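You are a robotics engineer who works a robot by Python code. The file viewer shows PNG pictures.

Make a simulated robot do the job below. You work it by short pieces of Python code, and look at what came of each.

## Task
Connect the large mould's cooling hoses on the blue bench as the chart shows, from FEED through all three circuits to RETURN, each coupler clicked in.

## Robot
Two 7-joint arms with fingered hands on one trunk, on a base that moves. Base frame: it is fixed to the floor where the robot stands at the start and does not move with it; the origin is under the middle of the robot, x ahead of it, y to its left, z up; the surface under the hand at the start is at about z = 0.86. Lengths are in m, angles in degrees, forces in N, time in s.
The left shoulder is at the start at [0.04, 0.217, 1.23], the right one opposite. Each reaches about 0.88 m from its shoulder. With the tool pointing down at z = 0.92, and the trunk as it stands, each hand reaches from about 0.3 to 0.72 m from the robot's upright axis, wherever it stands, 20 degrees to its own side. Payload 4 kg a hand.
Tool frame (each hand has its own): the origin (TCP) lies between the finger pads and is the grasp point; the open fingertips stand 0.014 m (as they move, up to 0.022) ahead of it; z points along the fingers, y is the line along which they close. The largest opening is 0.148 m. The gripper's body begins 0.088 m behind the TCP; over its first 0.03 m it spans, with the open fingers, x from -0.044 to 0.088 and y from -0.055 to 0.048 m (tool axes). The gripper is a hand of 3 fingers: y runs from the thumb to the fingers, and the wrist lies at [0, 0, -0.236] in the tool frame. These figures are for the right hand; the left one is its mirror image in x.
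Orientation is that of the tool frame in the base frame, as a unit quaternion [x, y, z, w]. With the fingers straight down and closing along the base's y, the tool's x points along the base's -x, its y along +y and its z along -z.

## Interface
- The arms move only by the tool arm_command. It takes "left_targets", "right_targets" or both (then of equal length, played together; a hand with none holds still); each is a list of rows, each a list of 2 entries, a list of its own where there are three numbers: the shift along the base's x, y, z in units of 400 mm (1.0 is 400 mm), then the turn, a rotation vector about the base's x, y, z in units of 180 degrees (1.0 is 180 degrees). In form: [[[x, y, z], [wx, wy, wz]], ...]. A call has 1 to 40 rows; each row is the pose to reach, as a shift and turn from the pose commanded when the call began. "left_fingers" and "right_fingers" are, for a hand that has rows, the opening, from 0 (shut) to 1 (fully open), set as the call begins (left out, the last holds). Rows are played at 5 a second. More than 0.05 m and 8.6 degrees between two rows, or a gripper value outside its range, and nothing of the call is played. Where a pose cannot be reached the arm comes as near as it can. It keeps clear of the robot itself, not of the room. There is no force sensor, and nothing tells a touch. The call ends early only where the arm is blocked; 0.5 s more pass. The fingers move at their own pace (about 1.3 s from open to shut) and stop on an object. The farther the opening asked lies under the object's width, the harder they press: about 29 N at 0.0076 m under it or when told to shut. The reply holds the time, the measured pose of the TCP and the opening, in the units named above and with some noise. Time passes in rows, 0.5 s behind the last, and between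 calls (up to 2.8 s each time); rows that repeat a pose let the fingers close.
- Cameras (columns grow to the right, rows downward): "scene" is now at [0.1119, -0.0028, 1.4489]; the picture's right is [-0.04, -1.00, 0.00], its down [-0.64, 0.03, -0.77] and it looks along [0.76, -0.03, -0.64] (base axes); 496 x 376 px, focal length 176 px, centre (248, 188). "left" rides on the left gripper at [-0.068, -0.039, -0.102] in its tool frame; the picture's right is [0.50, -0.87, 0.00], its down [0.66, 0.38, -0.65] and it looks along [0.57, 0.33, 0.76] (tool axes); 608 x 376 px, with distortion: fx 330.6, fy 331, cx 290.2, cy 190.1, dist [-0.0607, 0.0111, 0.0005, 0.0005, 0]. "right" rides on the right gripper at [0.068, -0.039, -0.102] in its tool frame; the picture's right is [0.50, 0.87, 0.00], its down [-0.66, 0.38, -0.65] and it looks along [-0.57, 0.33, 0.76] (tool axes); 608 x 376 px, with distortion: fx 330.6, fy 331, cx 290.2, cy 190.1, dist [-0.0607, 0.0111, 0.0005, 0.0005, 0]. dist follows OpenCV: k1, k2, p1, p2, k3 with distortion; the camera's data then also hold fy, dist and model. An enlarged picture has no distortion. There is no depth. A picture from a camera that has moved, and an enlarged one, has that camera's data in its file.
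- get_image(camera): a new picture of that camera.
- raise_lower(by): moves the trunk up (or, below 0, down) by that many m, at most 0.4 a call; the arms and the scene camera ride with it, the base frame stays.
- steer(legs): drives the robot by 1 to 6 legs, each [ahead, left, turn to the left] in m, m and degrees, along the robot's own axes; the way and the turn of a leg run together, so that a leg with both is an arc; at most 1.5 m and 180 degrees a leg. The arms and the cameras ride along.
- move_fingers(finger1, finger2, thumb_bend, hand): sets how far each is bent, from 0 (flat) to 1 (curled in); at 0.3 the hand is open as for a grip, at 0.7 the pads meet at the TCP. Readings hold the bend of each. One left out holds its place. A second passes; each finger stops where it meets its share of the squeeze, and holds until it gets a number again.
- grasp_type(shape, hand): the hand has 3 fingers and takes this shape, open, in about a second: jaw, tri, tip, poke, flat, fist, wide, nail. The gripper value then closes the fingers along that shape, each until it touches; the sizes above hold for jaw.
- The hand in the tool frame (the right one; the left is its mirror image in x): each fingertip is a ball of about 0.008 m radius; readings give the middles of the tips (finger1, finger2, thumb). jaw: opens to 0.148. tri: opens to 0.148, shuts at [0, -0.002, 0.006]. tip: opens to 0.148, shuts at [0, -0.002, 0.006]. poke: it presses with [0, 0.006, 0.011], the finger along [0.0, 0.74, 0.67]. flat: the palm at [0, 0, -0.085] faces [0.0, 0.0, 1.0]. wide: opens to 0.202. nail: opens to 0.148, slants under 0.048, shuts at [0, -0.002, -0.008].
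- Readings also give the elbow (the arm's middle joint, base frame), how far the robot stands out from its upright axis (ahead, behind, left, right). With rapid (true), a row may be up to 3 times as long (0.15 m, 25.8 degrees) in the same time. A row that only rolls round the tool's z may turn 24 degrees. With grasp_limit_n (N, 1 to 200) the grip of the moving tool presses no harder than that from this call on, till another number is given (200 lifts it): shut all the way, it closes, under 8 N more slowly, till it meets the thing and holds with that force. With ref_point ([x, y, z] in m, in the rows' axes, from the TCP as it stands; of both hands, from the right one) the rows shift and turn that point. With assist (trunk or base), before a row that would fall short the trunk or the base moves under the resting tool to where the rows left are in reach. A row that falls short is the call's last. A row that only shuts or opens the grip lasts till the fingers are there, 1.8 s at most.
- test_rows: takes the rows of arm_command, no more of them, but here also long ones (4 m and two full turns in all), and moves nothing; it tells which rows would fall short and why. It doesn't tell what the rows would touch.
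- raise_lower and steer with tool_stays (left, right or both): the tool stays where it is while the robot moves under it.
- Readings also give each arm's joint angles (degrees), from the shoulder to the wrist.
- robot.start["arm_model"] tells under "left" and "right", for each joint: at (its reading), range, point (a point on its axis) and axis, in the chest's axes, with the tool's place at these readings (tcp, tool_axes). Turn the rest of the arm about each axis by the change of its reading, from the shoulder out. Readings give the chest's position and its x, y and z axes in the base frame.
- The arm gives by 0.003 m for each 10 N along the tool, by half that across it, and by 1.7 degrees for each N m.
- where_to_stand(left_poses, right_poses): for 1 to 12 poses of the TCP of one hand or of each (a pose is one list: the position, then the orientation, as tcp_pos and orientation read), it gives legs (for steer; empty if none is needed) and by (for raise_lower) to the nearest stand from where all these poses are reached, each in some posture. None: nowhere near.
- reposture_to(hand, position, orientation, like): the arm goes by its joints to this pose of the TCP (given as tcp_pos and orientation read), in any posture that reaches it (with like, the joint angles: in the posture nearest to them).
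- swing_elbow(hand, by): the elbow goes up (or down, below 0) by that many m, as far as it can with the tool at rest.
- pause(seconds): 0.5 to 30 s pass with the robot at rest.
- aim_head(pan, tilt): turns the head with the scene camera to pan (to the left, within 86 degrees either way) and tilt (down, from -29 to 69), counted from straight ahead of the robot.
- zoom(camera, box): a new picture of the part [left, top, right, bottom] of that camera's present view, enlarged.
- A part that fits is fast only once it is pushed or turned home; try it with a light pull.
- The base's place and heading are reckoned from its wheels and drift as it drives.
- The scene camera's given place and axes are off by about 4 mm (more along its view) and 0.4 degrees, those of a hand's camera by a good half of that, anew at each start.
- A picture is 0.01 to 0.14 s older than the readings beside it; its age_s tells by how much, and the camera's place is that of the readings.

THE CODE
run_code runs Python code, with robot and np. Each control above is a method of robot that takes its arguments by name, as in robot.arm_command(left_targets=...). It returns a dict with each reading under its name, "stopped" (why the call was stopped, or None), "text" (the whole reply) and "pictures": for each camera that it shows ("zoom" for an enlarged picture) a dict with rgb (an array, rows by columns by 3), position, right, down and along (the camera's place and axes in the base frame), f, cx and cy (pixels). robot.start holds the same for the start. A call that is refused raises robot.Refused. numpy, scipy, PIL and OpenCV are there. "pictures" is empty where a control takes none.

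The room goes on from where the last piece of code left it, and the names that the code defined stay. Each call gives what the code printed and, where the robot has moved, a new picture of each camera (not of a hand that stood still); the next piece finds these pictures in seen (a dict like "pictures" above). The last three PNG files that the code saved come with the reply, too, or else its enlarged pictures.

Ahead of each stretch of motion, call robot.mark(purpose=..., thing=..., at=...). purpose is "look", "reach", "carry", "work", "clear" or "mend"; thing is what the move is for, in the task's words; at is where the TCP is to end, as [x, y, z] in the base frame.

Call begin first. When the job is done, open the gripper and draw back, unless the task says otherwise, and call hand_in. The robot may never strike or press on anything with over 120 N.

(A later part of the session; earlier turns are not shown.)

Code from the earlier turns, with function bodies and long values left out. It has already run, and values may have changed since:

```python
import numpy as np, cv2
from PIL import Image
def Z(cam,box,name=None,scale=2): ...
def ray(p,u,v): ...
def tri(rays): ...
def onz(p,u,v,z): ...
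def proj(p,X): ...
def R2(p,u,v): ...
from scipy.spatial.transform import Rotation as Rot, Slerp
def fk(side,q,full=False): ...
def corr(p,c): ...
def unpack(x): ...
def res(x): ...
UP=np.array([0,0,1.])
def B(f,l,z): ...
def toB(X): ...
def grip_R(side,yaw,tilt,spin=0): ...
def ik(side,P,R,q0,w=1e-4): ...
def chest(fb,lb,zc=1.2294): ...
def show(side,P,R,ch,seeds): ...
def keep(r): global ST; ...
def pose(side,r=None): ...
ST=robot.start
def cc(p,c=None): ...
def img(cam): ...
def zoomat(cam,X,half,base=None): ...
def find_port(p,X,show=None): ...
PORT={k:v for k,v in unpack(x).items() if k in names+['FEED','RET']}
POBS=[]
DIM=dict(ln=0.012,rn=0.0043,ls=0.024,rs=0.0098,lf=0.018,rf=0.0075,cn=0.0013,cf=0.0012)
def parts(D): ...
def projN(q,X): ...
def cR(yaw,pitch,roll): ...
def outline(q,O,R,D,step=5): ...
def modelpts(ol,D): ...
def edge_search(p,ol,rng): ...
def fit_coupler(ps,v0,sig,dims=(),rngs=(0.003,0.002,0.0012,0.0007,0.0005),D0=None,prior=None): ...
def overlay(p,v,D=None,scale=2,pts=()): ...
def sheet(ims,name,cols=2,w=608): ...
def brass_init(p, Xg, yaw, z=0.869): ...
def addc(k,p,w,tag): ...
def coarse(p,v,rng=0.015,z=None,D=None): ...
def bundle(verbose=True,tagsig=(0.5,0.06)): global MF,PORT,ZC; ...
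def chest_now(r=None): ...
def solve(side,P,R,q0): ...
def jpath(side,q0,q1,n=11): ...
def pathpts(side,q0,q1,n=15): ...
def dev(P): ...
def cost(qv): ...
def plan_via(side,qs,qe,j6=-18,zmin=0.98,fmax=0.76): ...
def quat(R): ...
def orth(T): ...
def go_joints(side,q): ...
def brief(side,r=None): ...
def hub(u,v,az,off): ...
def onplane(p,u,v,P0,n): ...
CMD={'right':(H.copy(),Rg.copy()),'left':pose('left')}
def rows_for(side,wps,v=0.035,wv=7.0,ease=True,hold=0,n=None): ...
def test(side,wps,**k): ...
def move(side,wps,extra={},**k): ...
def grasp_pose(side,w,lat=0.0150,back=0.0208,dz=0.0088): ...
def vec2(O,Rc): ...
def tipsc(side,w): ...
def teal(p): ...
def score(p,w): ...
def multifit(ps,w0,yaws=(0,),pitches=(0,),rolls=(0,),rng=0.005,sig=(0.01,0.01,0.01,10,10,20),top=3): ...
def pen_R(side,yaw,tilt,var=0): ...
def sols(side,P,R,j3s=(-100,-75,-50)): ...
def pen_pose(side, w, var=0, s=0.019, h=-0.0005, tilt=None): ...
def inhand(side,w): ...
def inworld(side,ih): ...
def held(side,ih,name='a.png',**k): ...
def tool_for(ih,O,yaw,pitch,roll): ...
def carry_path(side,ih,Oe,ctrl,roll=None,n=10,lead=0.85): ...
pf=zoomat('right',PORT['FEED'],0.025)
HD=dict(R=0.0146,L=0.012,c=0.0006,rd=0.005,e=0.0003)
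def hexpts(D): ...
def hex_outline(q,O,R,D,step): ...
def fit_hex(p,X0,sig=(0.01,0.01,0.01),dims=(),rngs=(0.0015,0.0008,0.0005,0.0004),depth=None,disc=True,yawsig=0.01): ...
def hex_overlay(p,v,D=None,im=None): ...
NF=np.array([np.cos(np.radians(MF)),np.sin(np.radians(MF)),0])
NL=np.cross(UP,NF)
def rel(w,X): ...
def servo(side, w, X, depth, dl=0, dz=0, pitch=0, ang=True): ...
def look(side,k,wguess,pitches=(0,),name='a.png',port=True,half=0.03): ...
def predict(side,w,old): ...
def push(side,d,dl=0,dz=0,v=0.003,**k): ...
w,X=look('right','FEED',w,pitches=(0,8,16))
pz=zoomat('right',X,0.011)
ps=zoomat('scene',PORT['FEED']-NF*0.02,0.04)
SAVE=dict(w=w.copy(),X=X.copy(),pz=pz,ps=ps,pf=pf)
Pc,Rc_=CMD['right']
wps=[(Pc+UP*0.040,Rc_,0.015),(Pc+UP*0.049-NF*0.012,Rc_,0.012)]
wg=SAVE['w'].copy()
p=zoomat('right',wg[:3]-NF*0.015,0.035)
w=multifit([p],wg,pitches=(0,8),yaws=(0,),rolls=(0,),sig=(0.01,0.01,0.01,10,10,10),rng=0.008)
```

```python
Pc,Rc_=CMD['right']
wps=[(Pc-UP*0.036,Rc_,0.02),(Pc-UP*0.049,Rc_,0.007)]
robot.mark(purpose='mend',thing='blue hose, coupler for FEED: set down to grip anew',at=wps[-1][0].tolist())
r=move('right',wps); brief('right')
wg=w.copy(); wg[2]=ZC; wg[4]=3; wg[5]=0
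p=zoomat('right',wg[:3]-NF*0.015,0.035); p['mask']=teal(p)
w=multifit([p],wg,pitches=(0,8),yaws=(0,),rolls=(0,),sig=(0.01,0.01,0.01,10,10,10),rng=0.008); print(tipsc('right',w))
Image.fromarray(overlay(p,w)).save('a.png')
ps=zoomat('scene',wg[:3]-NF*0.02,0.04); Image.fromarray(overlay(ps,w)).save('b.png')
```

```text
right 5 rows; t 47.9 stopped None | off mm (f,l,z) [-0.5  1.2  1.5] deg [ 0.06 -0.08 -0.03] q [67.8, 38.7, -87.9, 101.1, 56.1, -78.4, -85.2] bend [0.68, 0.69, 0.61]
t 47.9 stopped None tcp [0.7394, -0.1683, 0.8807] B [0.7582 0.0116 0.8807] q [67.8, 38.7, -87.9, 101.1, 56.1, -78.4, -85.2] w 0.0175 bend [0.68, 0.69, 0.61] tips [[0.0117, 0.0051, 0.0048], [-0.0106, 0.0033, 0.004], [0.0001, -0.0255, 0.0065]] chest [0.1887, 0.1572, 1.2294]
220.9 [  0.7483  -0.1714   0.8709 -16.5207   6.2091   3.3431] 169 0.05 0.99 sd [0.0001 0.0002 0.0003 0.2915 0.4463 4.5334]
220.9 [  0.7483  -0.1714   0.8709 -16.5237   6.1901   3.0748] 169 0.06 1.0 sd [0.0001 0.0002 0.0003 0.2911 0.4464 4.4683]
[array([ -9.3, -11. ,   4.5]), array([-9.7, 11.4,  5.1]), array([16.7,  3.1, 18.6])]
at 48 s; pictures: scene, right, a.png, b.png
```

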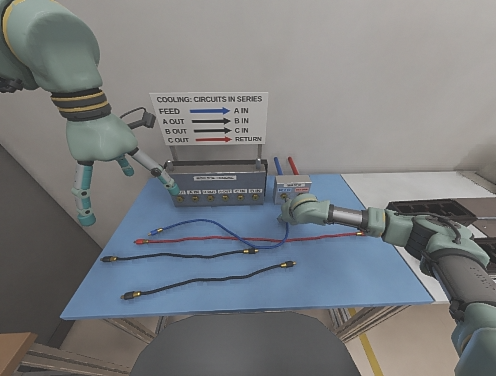

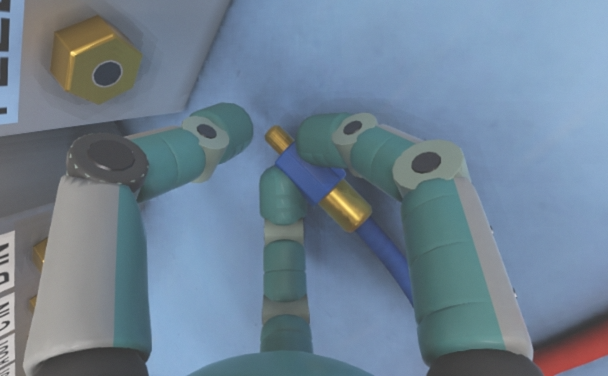

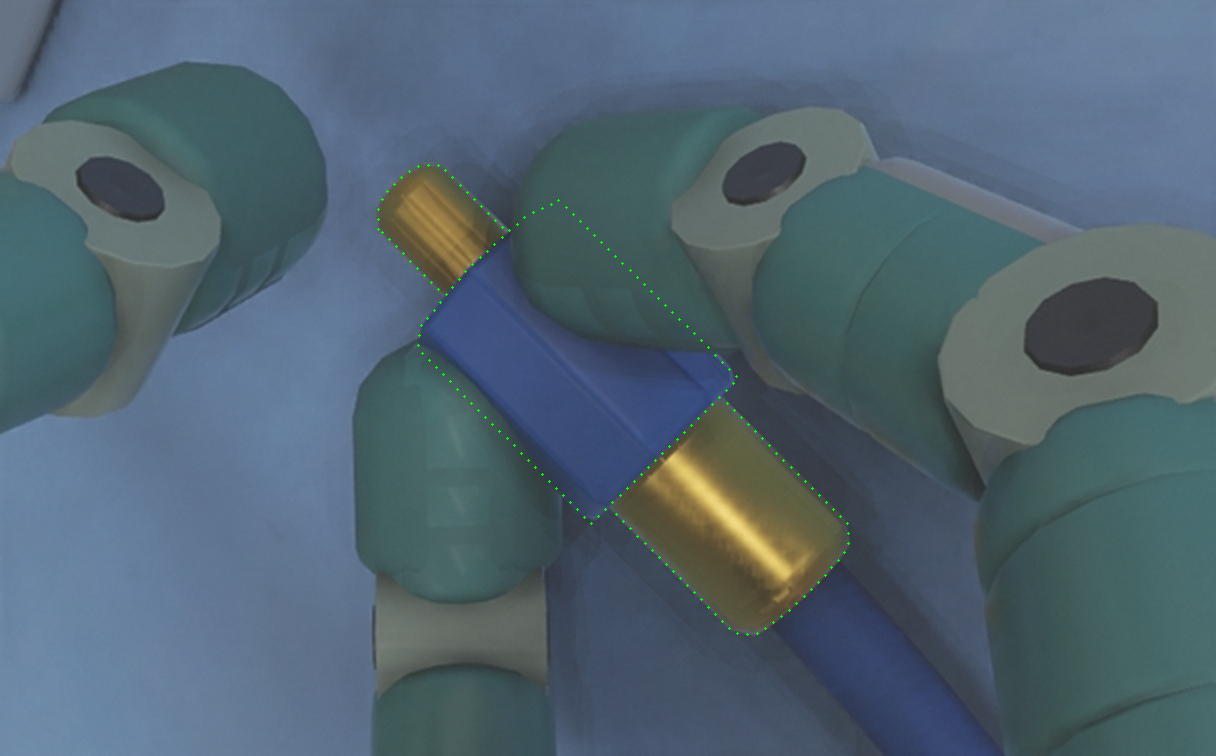

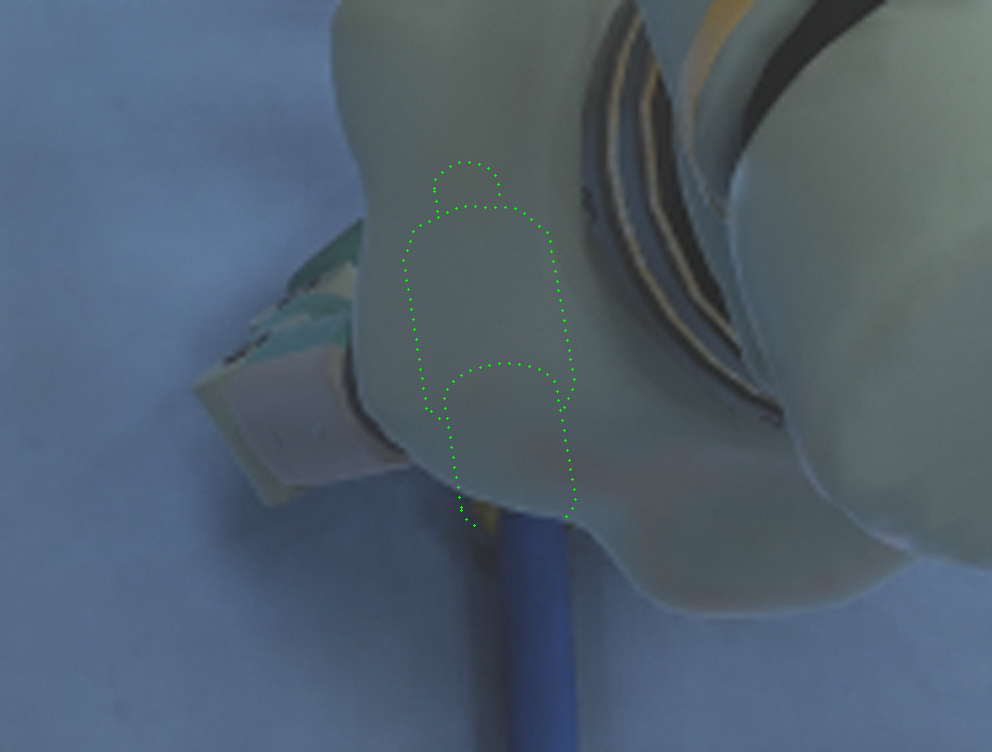

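```python
for k_ in HD: HD[k_]=dict(R=0.014657,L=0.011734,rd=0.004878,e=0.00033,c=0.00107)[k_]*1.021
wq=np.r_[w[:2],ZC,w[3],0,0]; wq[:3]-=NL*0.0005
G,Rp=pen_pose('right',wq,s=0.0335,h=-0.002)
print(toB(G-CMD['right'][0]))
robot.mark(purpose='mend',thing='blue hose, coupler for FEED: grip anew',at=G.tolist())
rows=[[[0,0,0],[0,0,0]]]+rows_for('right',[(G,Rp)],v=0.009)
r=keep(robot.arm_command(right_targets=rows,right_fingers=0.185)); CMD['right']=(G,Rp); brief('right')
MOUNT={'right':(np.array([0.0678,-0.0391,-0.102]),np.array([[0.5,0.866,0],[-0.655,0.378,-0.654],[-0.5666,0.3271,0.7563]]).T),
       'left':(np.array([-0.0678,-0.0391,-0.102]),np.array([[0.5,-0.866,0],[0.655,0.378,-0.654],[0.5666,0.3271,0.7563]]).T)}
def camtool(p):
    o,A=MOUNT[p['cam']]; R=orth(np.c_[p['right'],p['down'],p['along']]@A.T); return p['position']-R@o,R
def tipsp(p,w):
    P,R=camtool(p); Rc=cR(*w[3:6]); return [(Rc.T@(P+R@np.array(t)-w[:3])*1e3).round(1).tolist() for t in ST[p['cam']+'_fingertips']]
p=zoomat('right',wq[:3]-NF*0.015,0.035); p['mask']=teal(p)
w=multifit([p],wq,yaws=(0,),sig=(0.01,0.01,0.01,10,3,3),rng=0.006); print(tipsp(p,w),tipsc('right',w))
Image.fromarray(overlay(p,w)).save('a.png')
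pf=zoomat('right',PORT['FEED'],0.028); pf['mask']=teal(pf)
v,info=fit_hex(pf,PORT['FEED'],rngs=(0.003,0.002,0.0012,0.0008,0.0005,0.0004)); print(toB(v[:3]-PORT['FEED'])*1e3,info)
Image.fromarray(hex_overlay(pf,v)).save('b.png')
```

```text
[-0.0206  0.0012  0.0003]
t 50.0 stopped None tcp [0.7209, -0.1636, 0.8799] B [0.7391 0.0118 0.8799] q [62.6, 39.4, -87.5, 108.6, 44.0, -86.5, -71.6] w 0.0239 bend [0.66, 0.68, 0.63] tips [[0.0138, 0.0067, 0.0053], [-0.0134, 0.0039, 0.0043], [0.0002, -0.0232, 0.0062]] chest [0.1886, 0.1572, 1.2294]
60.3 [  0.7417  -0.1688   0.8717 -14.838    1.1789  -0.7756] 67 0.94 0.9 sd [0.0005 0.0004 0.0009 1.1282 1.8677 2.7534]
[[-21.7, -13.0, -1.0], [-19.7, 14.2, 2.0], [0.5, -0.2, 19.6]] [array([-22.6, -14.1,   0.1]), array([-20.6,  13. ,   3. ]), array([-0.4, -1.3, 20.6])]
[ 3.9624  2.0647 -2.7956] {'n': 232, 'med': 0.13852376605489414, 'inl': 1.0, 'D': {'R': 0.014964796999999998, 'L': 0.011980413999999998, 'c': 0.00109247, 'rd': 0.004980438, 'e': 0.00033693}}
at 50 s; pictures: scene, right, a.png, b.png
```

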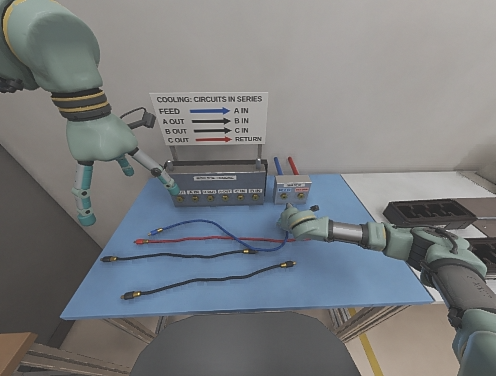

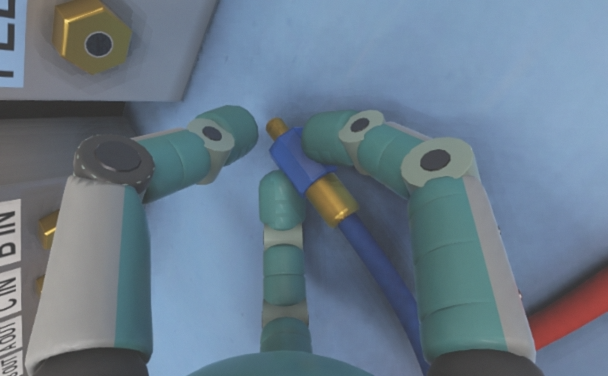

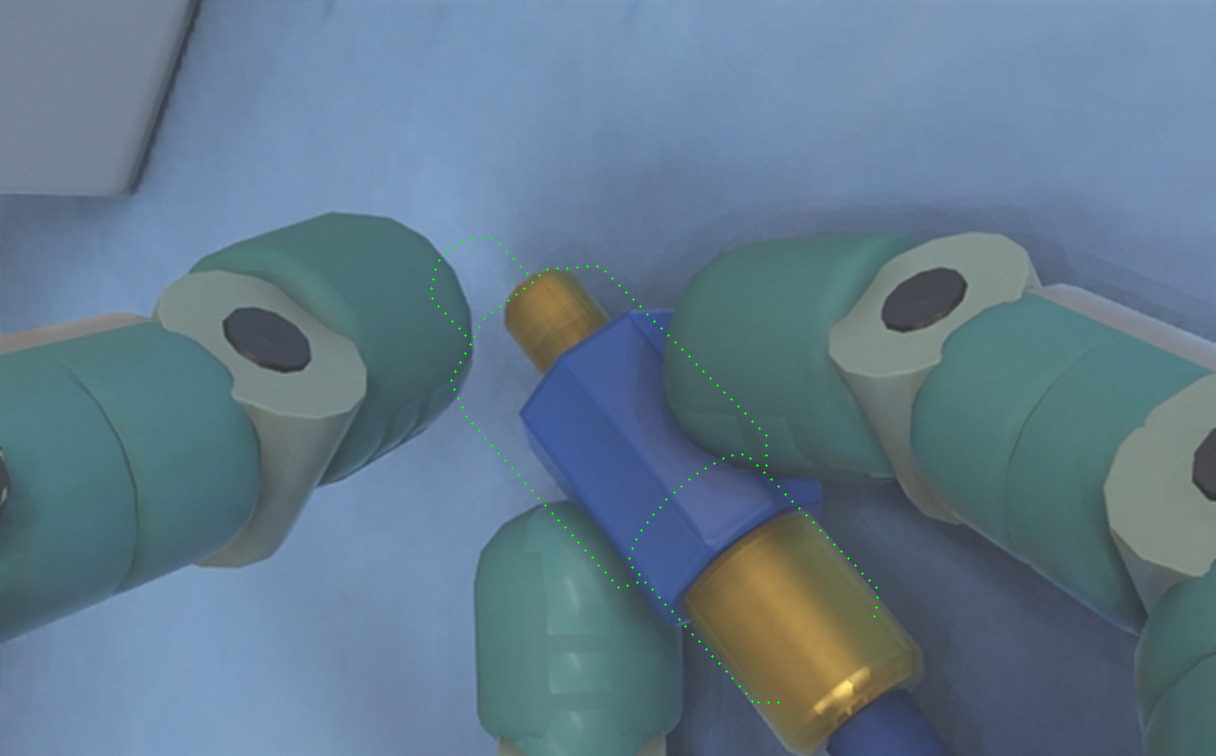

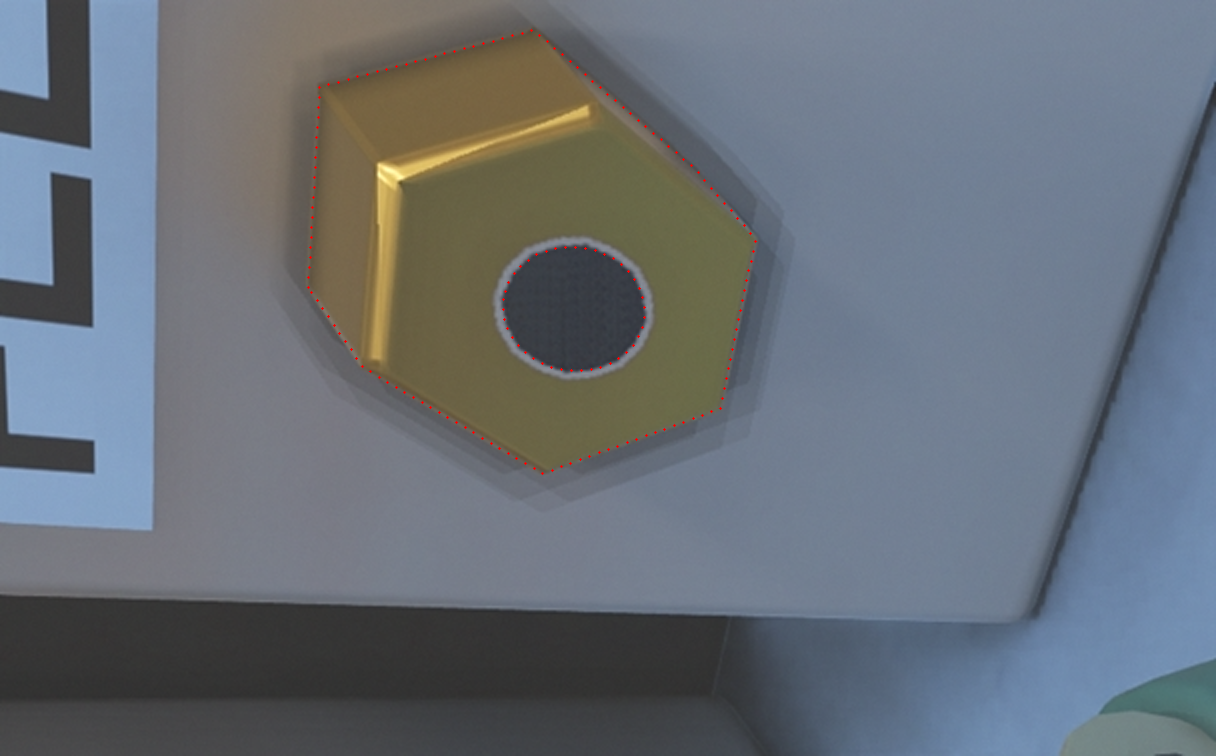

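```python
print(ST['text'])
wg=wq.copy(); wg[:3]-=NF*0.014
p=zoomat('right',wg[:3]-NF*0.015,0.035); p['mask']=teal(p)
w=multifit([p],wg,yaws=(0,4),pitches=(0,-8),rolls=(0,15,-15),sig=(0.01,0.01,0.01,10,10,10),rng=0.006); print(tipsp(p,w))
P,R=camtool(p); tips=[P+R@np.array(t) for t in ST['right_fingertips']]; print([t[2].round(4) for t in tips], P-CMD['right'][0],np.degrees(Rot.from_matrix(R@CMD['right'][1].T).as_rotvec()))
Image.fromarray(overlay(p,w,pts=tips)).save('a.png')
ps=zoomat('scene',wg[:3]-NF*0.02,0.06); Image.fromarray(overlay(ps,w,pts=tips)).save('b.png')
```

```text
time_s: 50.0
left_tcp_pos: [0.6201, 0.2796, 1.2169]
left_orientation: [0.119, 0.993, -0.001, -0.001]
left_gripper_width: 0.148
left_shape: jaw
left_bend: [0.3, 0.3, 0.3]
left_fingertips: [[-0.0708, 0.0412, 0.0063], [0.0705, 0.0404, 0.0055], [-0.0005, -0.0812, 0.0055]]
left_joint angles: [119.6, 46.6, -85.7, 112.0, -109.8, 133.2, -68.9]
left_elbow: [0.56, 0.5423, 1.3707]
right_tcp_pos: [0.7209, -0.1636, 0.8799]
right_orientation: [-0.552, 0.737, -0.313, 0.232]
right_gripper_width: 0.0239
right_shape: jaw
right_bend: [0.66, 0.68, 0.63]
right_fingertips: [[0.0138, 0.0067, 0.0053], [-0.0134, 0.0039, 0.0043], [0.0002, -0.0232, 0.0062]]
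right_joint angles: [62.6, 39.4, -87.5, 108.6, 44.0, -86.5, -71.6]
right_elbow: [0.3787, -0.326, 1.0942]
right joints allow a turn about the tool's z of: [260.0, -140.0]
trunk travel left (down, up): [-0.4, 0.106]
robot x, y, heading: [0.1796, 0.1541, -14.0]
stands out: [0.63, 0.276, 0.528, 0.489]
chest position: [0.1886, 0.1572, 1.2294]
chest axes: [[0.9707, -0.2404, -0.0043], [0.2404, 0.9707, -0.0001], [0.0042, -0.0009, 1.0]]
head pan, tilt: [-2.3, 39.8]
215.1 [  0.7362  -0.167    0.8665 -19.5637  -0.9845   2.6397] 160 0.05 1.0 sd [0.0002 0.0002 0.0003 0.3098 0.4502 2.3987]
214.9 [  0.7362  -0.167    0.8665 -19.6079  -0.9326   2.5654] 160 0.05 1.0 sd [0.0002 0.0002 0.0003 0.312  0.4524 2.3913]
214.2 [  0.7361  -0.167    0.8666 -19.4908  -1.1047   0.8732] 161 0.03 0.99 sd [0.0002 0.0002 0.0003 0.3021 0.4514 2.2865]
[[-14.9, -14.3, 4.3], [-15.2, 13.0, 5.7], [5.4, 1.5, 24.8]]
[np.float64(0.8704), np.float64(0.8731), np.float64(0.8912)] [ 0.0022  0.0009 -0.0007] [-0.0977  0.14    0.0526]
at 50 s; pictures: a.png, b.png
```

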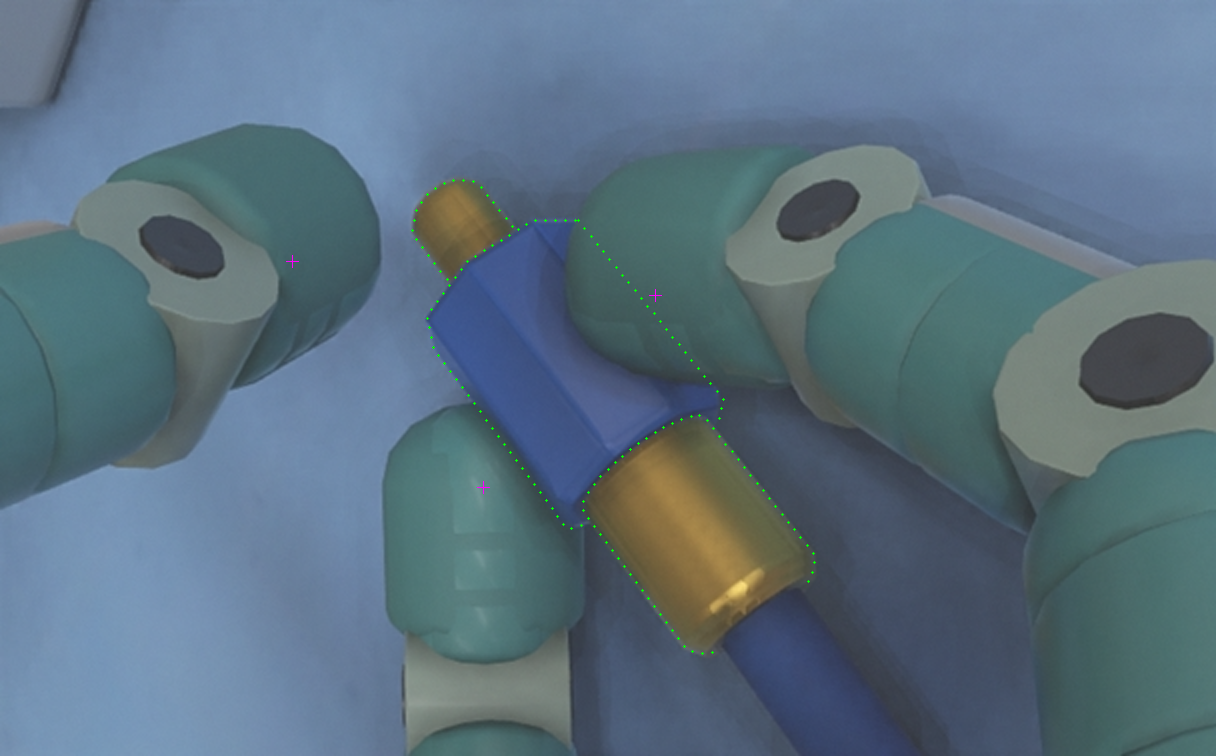

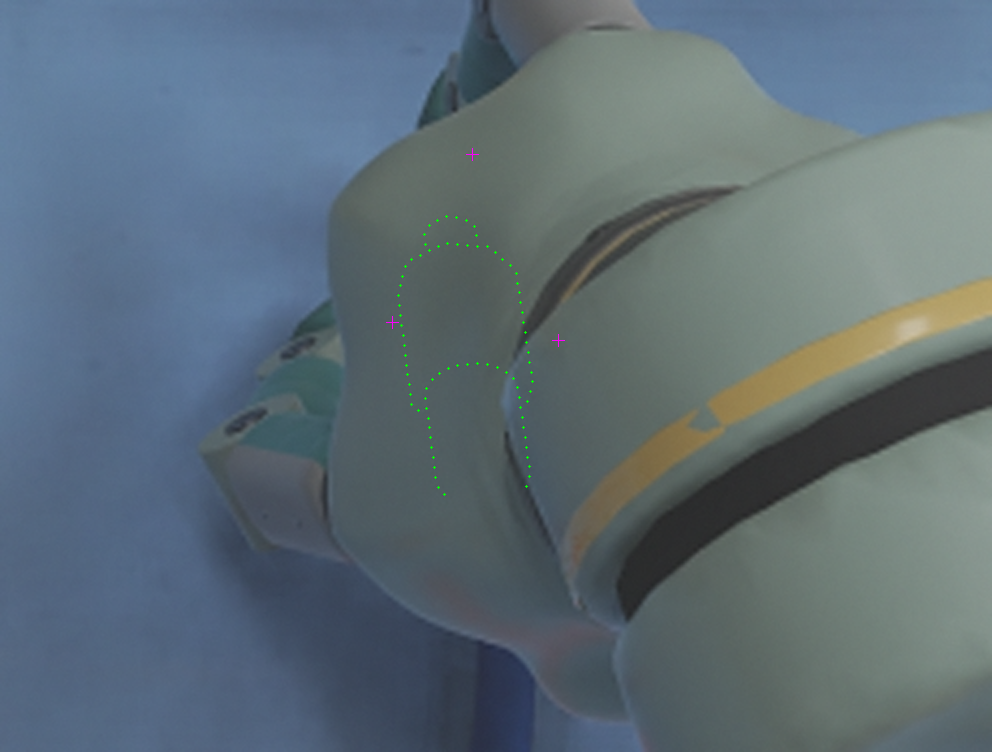

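```python
robot.mark(purpose='mend',thing='blue hose, coupler for FEED: let go to grip anew',at=CMD['right'][0].tolist())
r=keep(robot.arm_command(right_targets=[[[0,0,0.003/0.4],[0,0,0]]],right_fingers=0.28)); CMD['right']=(CMD['right'][0]+UP*0.003,CMD['right'][1]); brief('right')
p=zoomat('right',w[:3]-NF*0.015,0.035); p['mask']=teal(p)
w=multifit([p],w,yaws=(0,4),sig=(0.01,0.01,0.01,10,10,10),rng=0.006); print(tipsp(p,w))
Image.fromarray(overlay(p,w)).save('a.png')
```

```text
t 51.0 stopped None tcp [0.7194, -0.1639, 0.8831] B [0.7378 0.0111 0.8831] q [62.9, 39.5, -87.4, 109.1, 44.5, -86.9, -71.6] w 0.0406 bend [0.59, 0.59, 0.59] tips [[0.0249, 0.0135, 0.0055], [-0.025, 0.014, 0.0055], [-0.0001, -0.0291, 0.0064]] chest [0.1884, 0.1575, 1.2294]
129.1 [  0.7369  -0.1736   0.8614 -18.5192  -7.9859 -10.2412] 145 0.68 0.9 sd [0.0003 0.0002 0.0005 0.4013 0.5605 1.8442]
108.1 [  0.7363  -0.1751   0.8678 -19.2834  -0.7635  -8.3789] 132 0.86 0.82 sd [0.0003 0.0002 0.0005 0.4776 0.7626 3.35  ]
[[-23.1, -20.3, 1.4], [-25.2, 28.9, 9.4], [1.7, -0.6, 39.2]]
at 51 s; pictures: scene, right, a.png
```

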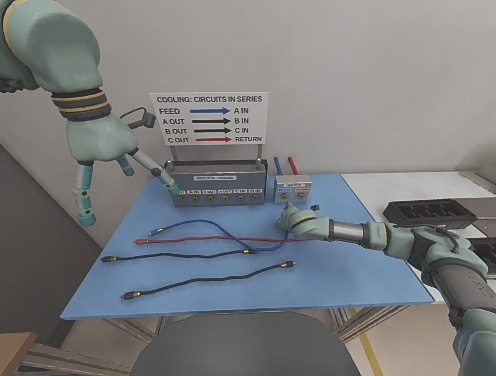

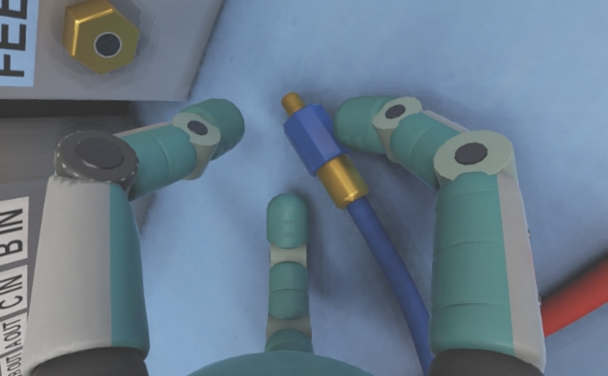

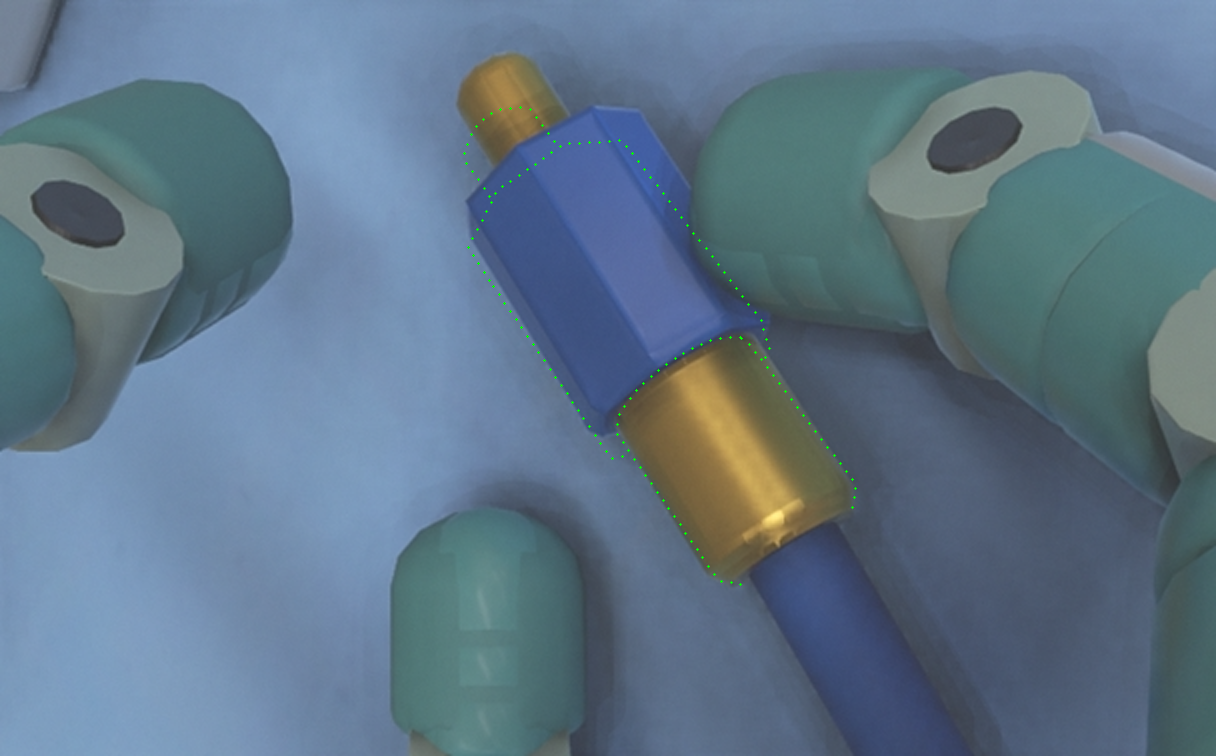

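```python
def find_on_bench(side,wg,half=0.035,name='a.png',z=None):
    z=z or ZC; mid=wg[:3]-cR(wg[3],0,0)[:,0]*0.015
    p=zoomat(side,mid,half); p['mask']=teal(p); out=[]
    starts=[np.r_[wg[:2],z,wg[3],0,0]]
    try: starts.append(brass_init(p,mid,0,z))
    except Exception as e: pass
    for s_ in starts:
        for dy in (0,-5,5):
            v=s_.copy(); m_=v[:3]-cR(*v[3:6])[:,0]*0.02; v[3]+=dy; v[:3]=m_+cR(*v[3:6])[:,0]*0.02
            v=coarse(p,v,rng=0.009,z=z); w,info=fit_coupler([p],v,(0.01,0.01,0.003 if side!='scene' else 1e-5,10,1,4),rngs=(0.002,0.0012,0.0008,0.0005)); out.append((score(p,w),w,info))
    out.sort(key=lambda t:-t[0]); s_,w,info=out[0]; print('fit',round(s_),w,info['n'],round(info['med'],2),round(info['inl'],2))
    if name: Image.fromarray(overlay(p,w)).save(name)
    return w,p
w,p=find_on_bench('right',w); print(tipsp(p,w))
pf2=zoomat('right',PORT['FEED'],0.028); pf2['mask']=teal(pf2)
v,info=fit_hex(pf2,PORT['FEED']+NF*0.003+NL*0.002-UP*0.002,rngs=(0.002,0.0012,0.0008,0.0005,0.0004)); print(toB(v[:3]-PORT['FEED'])*1e3,info['med'])
P,R=camtool(p); print('cam tool - cmd',toB(P-CMD['right'][0])*1e3,' reading - cmd',toB(pose('right')[0]-CMD['right'][0])*1e3)
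pv3=[o for o in POBS if o[3]=='v3'][0][1]
v3,info=fit_hex(pv3,PORT['FEED'],rngs=(0.002,0.0012,0.0008,0.0005,0.0004)); print('v3',toB(v3[:3]-PORT['FEED'])*1e3,info['med'])
for k,pp,uv,tag in POBS:
    if tag=='v1' and pp['cam']=='right':
        vv,info=fit_hex(pp,PORT[k],sig=(0.05,0.05,0.05)); print(k,toB(vv[:3]-PORT[k])*1e3,round(info['med'],2))
```

```text
fit 264 [  0.7351  -0.1788   0.867  -26.4844  -0.943    2.0723] 199 0.2 0.99
[[-20.0, -17.1, 2.9], [-29.0, 31.9, 0.4], [4.9, 14.0, 32.1]]
[ 4.261   1.7481 -2.2906] 0.044444533773129985
cam tool - cmd [1.7385 1.0358 0.4768]  reading - cmd [-0.3897 -0.4776  0.5604]
v3 [ 1.8927  1.6399 -2.2246] 0.19519095823797195
COUT [ 2.3907  2.7429 -3.1652] 0.03
AIN [ 2.2563  2.1596 -3.019 ] 0.02
BOUT [ 2.79    2.3075 -3.5586] 0.04
AOUT [ 1.7414  1.1656 -2.5969] 0.05
CIN [ 4.372   1.9632 -5.4756] 0.06
BIN [ 3.2984  0.9079 -4.2712] 0.02
FEED [ 1.6049 -0.2149 -2.3112] 0.1
RET [ 1.7916 -0.6324 -2.5328] 0.03
at 51 s; pictures: a.png
```

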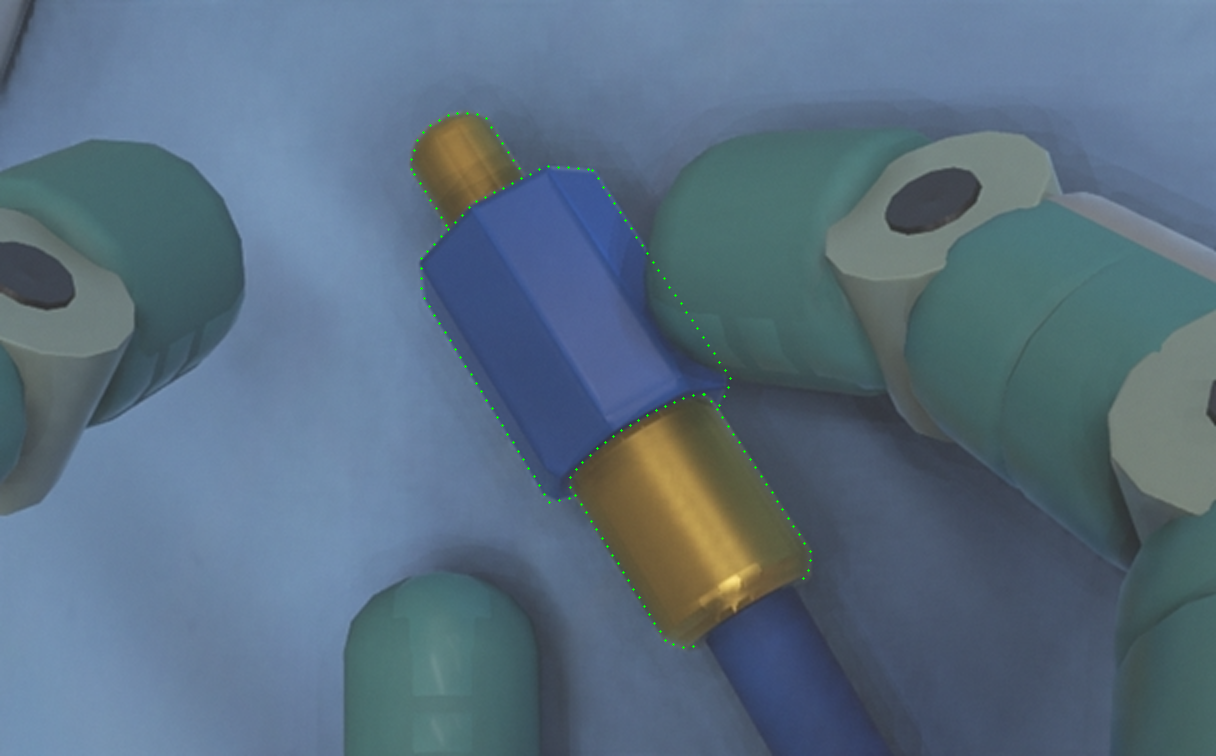

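```python
for k in PORT: PORT[k]=PORT[k]+NF*0.0022+NL*0.0015-UP*0.0024
ZC=0.867
def bench_target(side,p,w,**k):
    # grasp pose, as a correction to the commanded pose, from the coupler's pose seen relative to the hand
    P,R=camtool(p); G,Rp=pen_pose(side,w,**k); d=CMD[side][0]-P; d[2]=0
    return G+0.7*d,Rp
G,Rp=bench_target('right',p,w,s=0.0335,h=-0.001)
robot.mark(purpose='mend',thing='blue hose, coupler for FEED: grip anew',at=G.tolist())
r=move('right',[(G,Rp)],v=0.006,wv=4,ease=False,extra=dict(right_fingers=0.19)); brief('right')
w,p=find_on_bench('right',w); print(tipsp(p,w))
```

```text
right 3 rows; t 52.4 stopped None | off mm (f,l,z) [-1.8  1.5  2.8] deg [-0.15 -0.16 -0.03] q [60.5, 36.4, -85.3, 109.8, 48.2, -101.4, -58.3] bend [0.62, 0.62, 0.62]
t 52.4 stopped None tcp [0.706, -0.1642, 0.8816] B [0.7248 0.0077 0.8816] q [60.5, 36.4, -85.3, 109.8, 48.2, -101.4, -58.3] w 0.0278 bend [0.62, 0.62, 0.62] tips [[0.0179, 0.0103, 0.0059], [-0.0191, 0.0105, 0.0065], [0.0003, -0.0233, 0.0064]] chest [0.1881, 0.1576, 1.2294]
fit 245 [  0.7343  -0.1831   0.8679 -30.1965  -0.8795   1.7855] 186 0.05 0.99
[[-33.0, -15.2, 1.5], [-35.1, 21.8, -0.3], [-11.0, 4.7, 25.1]]
at 52 s; pictures: scene, right, a.png
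```

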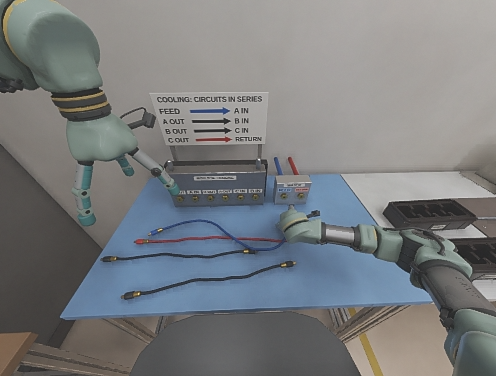

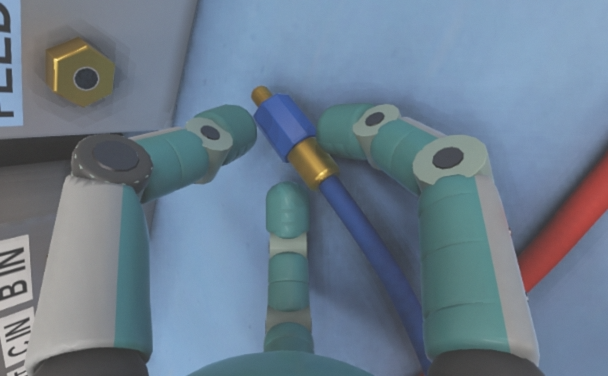

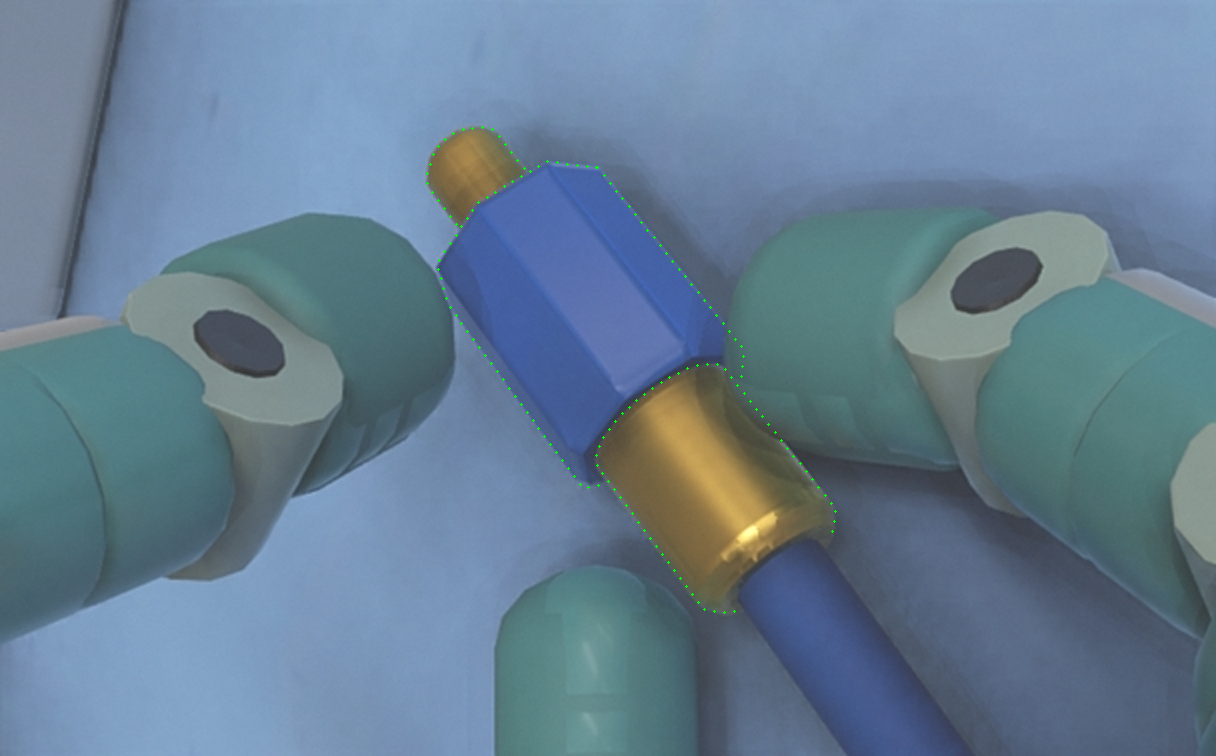

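```python
def defl(side):
    t=np.array(ST[side+'_fingertips'][:2]); return np.abs(t[:,0])*0.5-t[:,1]*0.866, abs(t[0,0]-t[1,0])
r=keep(robot.move_fingers(finger1=0.85,finger2=0.85,hand='right')); brief('right'); print(defl('right'))
p=zoomat('right',w[:3]-NF*0.015,0.033); p['mask']=teal(p)
w=multifit([p],w,yaws=(0,5),pitches=(0,8),sig=(0.01,0.01,0.01,10,10,10),rng=0.008,top=1); print(tipsp(p,w))
Image.fromarray(overlay(p,w)).save('a.png')
```

```text
t 53.2 stopped None tcp [0.7078, -0.1644, 0.8792] B [0.7266 0.0079 0.8792] q [60.5, 36.4, -85.4, 109.7, 48.3, -101.4, -58.3] w 0.0157 bend [0.67, 0.67, 0.63] tips [[0.0145, 0.0052, 0.007], [-0.0139, 0.0057, 0.0054], [-0.0004, -0.0223, 0.0056]] chest [0.1886, 0.1574, 1.2294]
(array([0.0027, 0.002 ]), np.float64(0.0284))
167.3 [  0.7397  -0.1807   0.8677 -29.8547  -2.9266  -3.4726] 129 0.06 1.0 sd [0.0005 0.0001 0.0005 0.3196 0.4697 1.5472]
[[-32.5, -15.4, 0.4], [-35.7, 12.8, 2.6], [-16.4, -0.8, 22.9]]
at 53 s; pictures: scene, right, a.png
```

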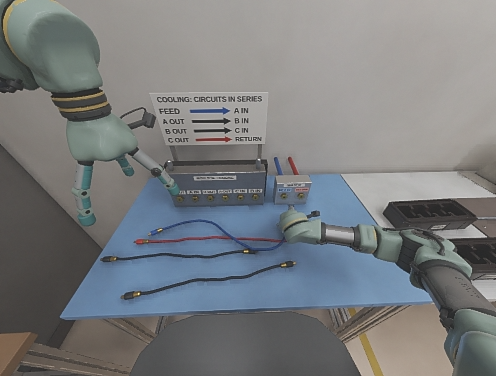

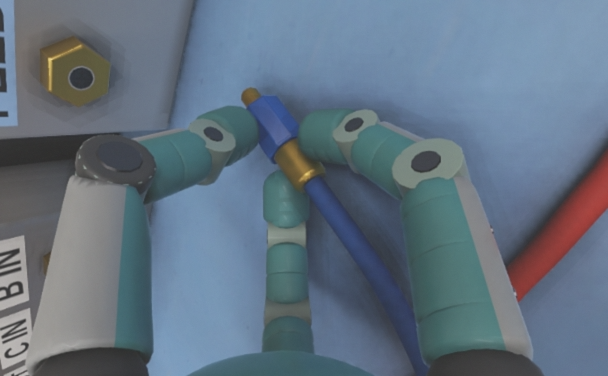

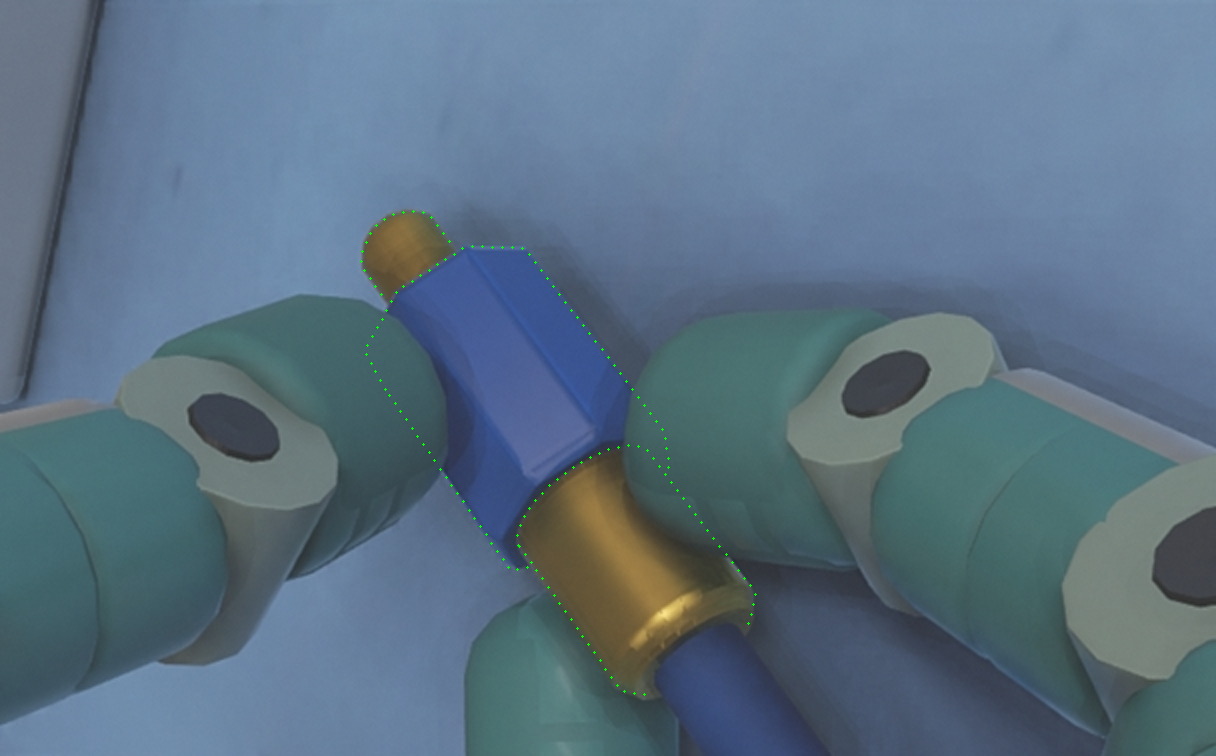

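```python
r=keep(robot.move_fingers(finger1=0.9,finger2=0.9,hand='right')); brief('right'); print(defl('right'))
p=zoomat('right',w[:3]-NF*0.012,0.033); p['mask']=teal(p)
w=multifit([p],w,yaws=(0,5),pitches=(0,8),sig=(0.01,0.01,0.01,10,10,10),rng=0.008,top=1); print(tipsp(p,w))
Image.fromarray(overlay(p,w)).save('a.png')
```

```text
t 54.1 stopped None tcp [0.7079, -0.1646, 0.8794] B [0.7267 0.0077 0.8794] q [60.5, 36.4, -85.4, 109.7, 48.3, -101.3, -58.3] w 0.0126 bend [0.68, 0.69, 0.63] tips [[0.0136, 0.0014, 0.0047], [-0.0124, 0.0028, 0.0043], [-0.0005, -0.0234, 0.0059]] chest [0.1886, 0.1574, 1.2294]
(array([0.0056, 0.0038]), np.float64(0.026))
152.3 [  0.7416  -0.1811   0.872  -28.4825  -2.5531  -3.9773] 118 0.12 0.99 sd [0.0005 0.0001 0.0005 0.316  0.4476 1.6107]
[[-33.6, -14.4, 0.7], [-35.7, 11.5, 1.6], [-16.8, -0.9, 19.5]]
at 54 s; pictures: scene, right, a.png
```

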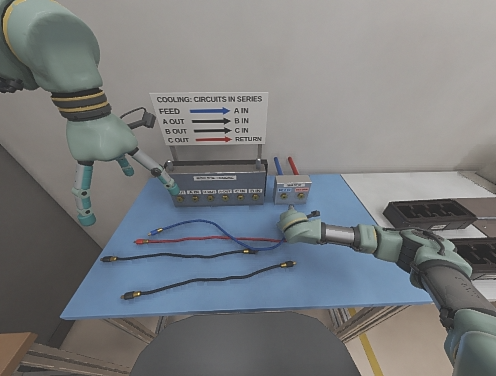

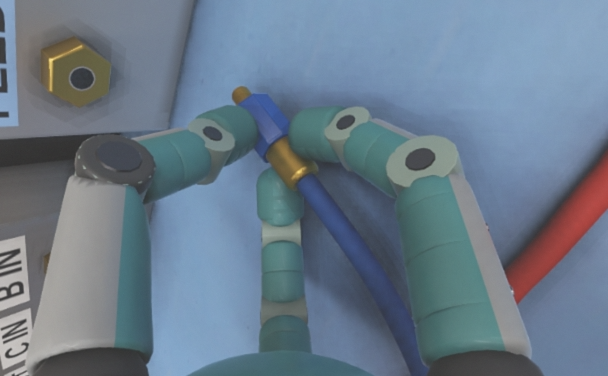

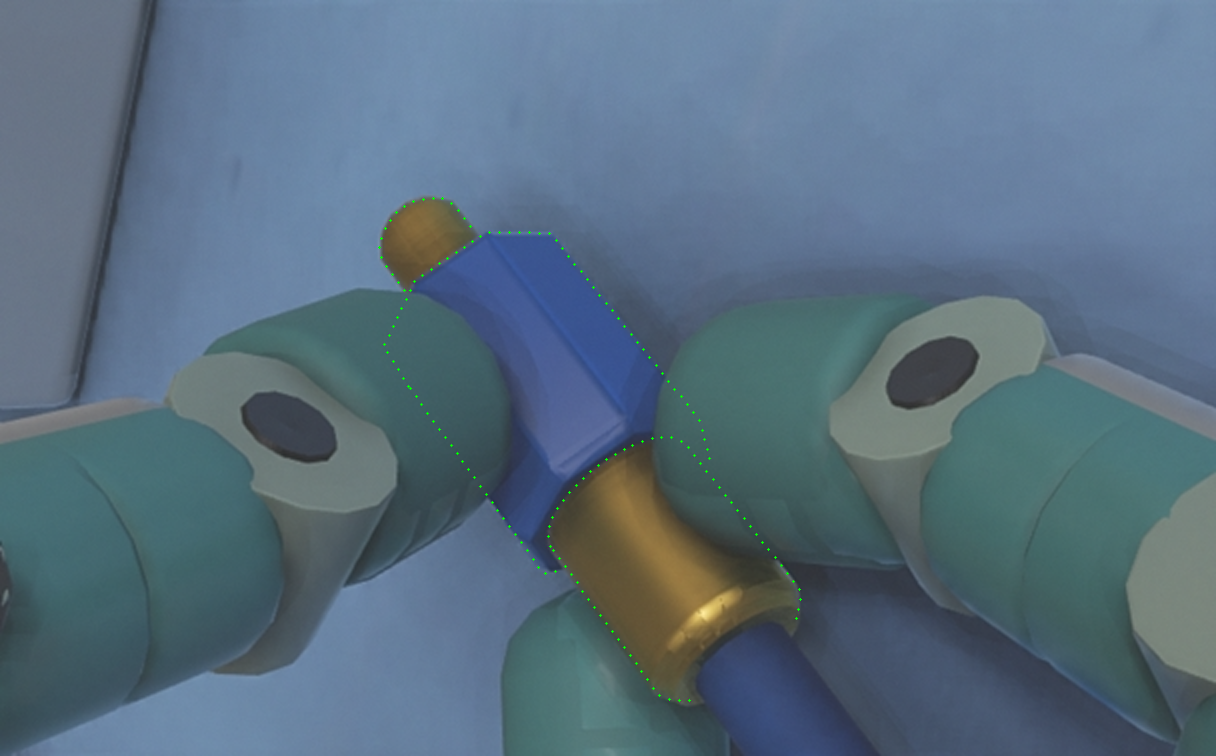

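```python
def ih_cam(p,w):
    P,R=camtool(p); return R.T@(w[:3]-P),R.T@cR(*w[3:6])
def at_cmd(side,ih):
    Pc,Rc=CMD[side]; return vec2(Pc+Rc@ih[0],Rc@ih[1])
IH=ih_cam(p,w)
Oe=PORT['FEED']-NF*(0.012+0.022)
wps=carry_path('right',IH,Oe,[Oe-NF*0.025-UP*0.015],n=4)
robot.mark(purpose='carry',thing='blue hose, coupler into FEED',at=wps[-1][0].tolist())
r=move('right',wps,v=0.018,wv=4); brief('right')
def look(side,k,wguess,pitches=(0,),yaws=(0,),X0=None,psig=0.004,half=0.032,rng=0.005):
    base=img(side); p=zoomat(side,wguess[:3]-NF*0.013,half,base)
    X0=PORT[k] if X0 is None else X0
    pf=zoomat(side,X0+NF*0.003,0.025,base)
    p['mask']=teal(p)
    w=multifit([p],wguess,pitches=pitches,yaws=yaws,sig=(0.01,0.01,0.01,10,10,10),top=1,rng=rng)
    m=teal(pf).astype(np.uint8); q=cc(pf)
    for P_ in parts(DIM): cv2.fillConvexPoly(m,cv2.convexHull(projN(q,w[:3]+P_@cR(*w[3:6]).T).astype(np.int32)),1)
    pf['mask']=cv2.dilate(m,np.ones((7,7),np.uint8))>0
    v,info=fit_hex(pf,X0,sig=(psig,)*3,rngs=(0.003,0.002,0.0012,0.0008,0.0005,0.0004)); X=v[:3]
    print('port seen - known (f,l,z) mm',(toB(X-PORT[k])*1e3).round(1),info['n'],round(info['med'],2),round(info['inl'],2),'| cam tool - cmd',(toB(camtool(p)[0]-CMD[side][0])*1e3).round(1))
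    Image.fromarray(np.hstack([overlay(p,w)[:,200:1000],hex_overlay(pf,v,im=overlay(pf,w))[:756,250:950]])).save('a.png')
    print('tip - port (in,left,up) mm',rel(w,X).round(1),'yaw',round(w[3]-MF,1),'pitch',round(w[4],1),'roll',round(w[5],1),'tips',tipsp(p,w))
    global LASTP; LASTP=p
    return w,X
w,X=look('right','FEED',at_cmd('right',IH),pitches=(0,6))
```

```text
right 6 rows; t 55.8 stopped None | off mm (f,l,z) [ 2.   0.4 -0.5] deg [-0.02 -0.02 -0.08] q [66.5, 41.7, -86.3, 110.8, 45.4, -82.8, -77.8] bend [0.68, 0.68, 0.63]
t 55.8 stopped None tcp [0.7363, -0.1659, 0.9231] B [0.7546 0.0132 0.9231] q [66.5, 41.7, -86.3, 110.8, 45.4, -82.8, -77.8] w 0.0128 bend [0.68, 0.68, 0.63] tips [[0.0133, 0.0023, 0.0046], [-0.0123, 0.0031, 0.0047], [-0.0005, -0.0234, 0.0059]] chest [0.1886, 0.1572, 1.2294]
156.7 [  0.7711  -0.1739   0.9181 -14.9662   0.8454  -2.4445] 120 0.08 0.99 sd [0.0005 0.0002 0.0004 0.3073 0.4378 1.6293]
port seen - known (f,l,z) mm [0.5 0.9 0.6] 207 0.2 1.0 | cam tool - cmd [ 1.5  0.7 -0. ]
tip - port (in,left,up) mm [-21.5  -1.1  -0.2] yaw -1.2 pitch 0.8 roll -2.4 tips [[-33.5, -14.1, 0.7], [-35.3, 11.4, 1.0], [-16.0, -0.2, 19.4]]
at 56 s; pictures: scene, right, a.png
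```

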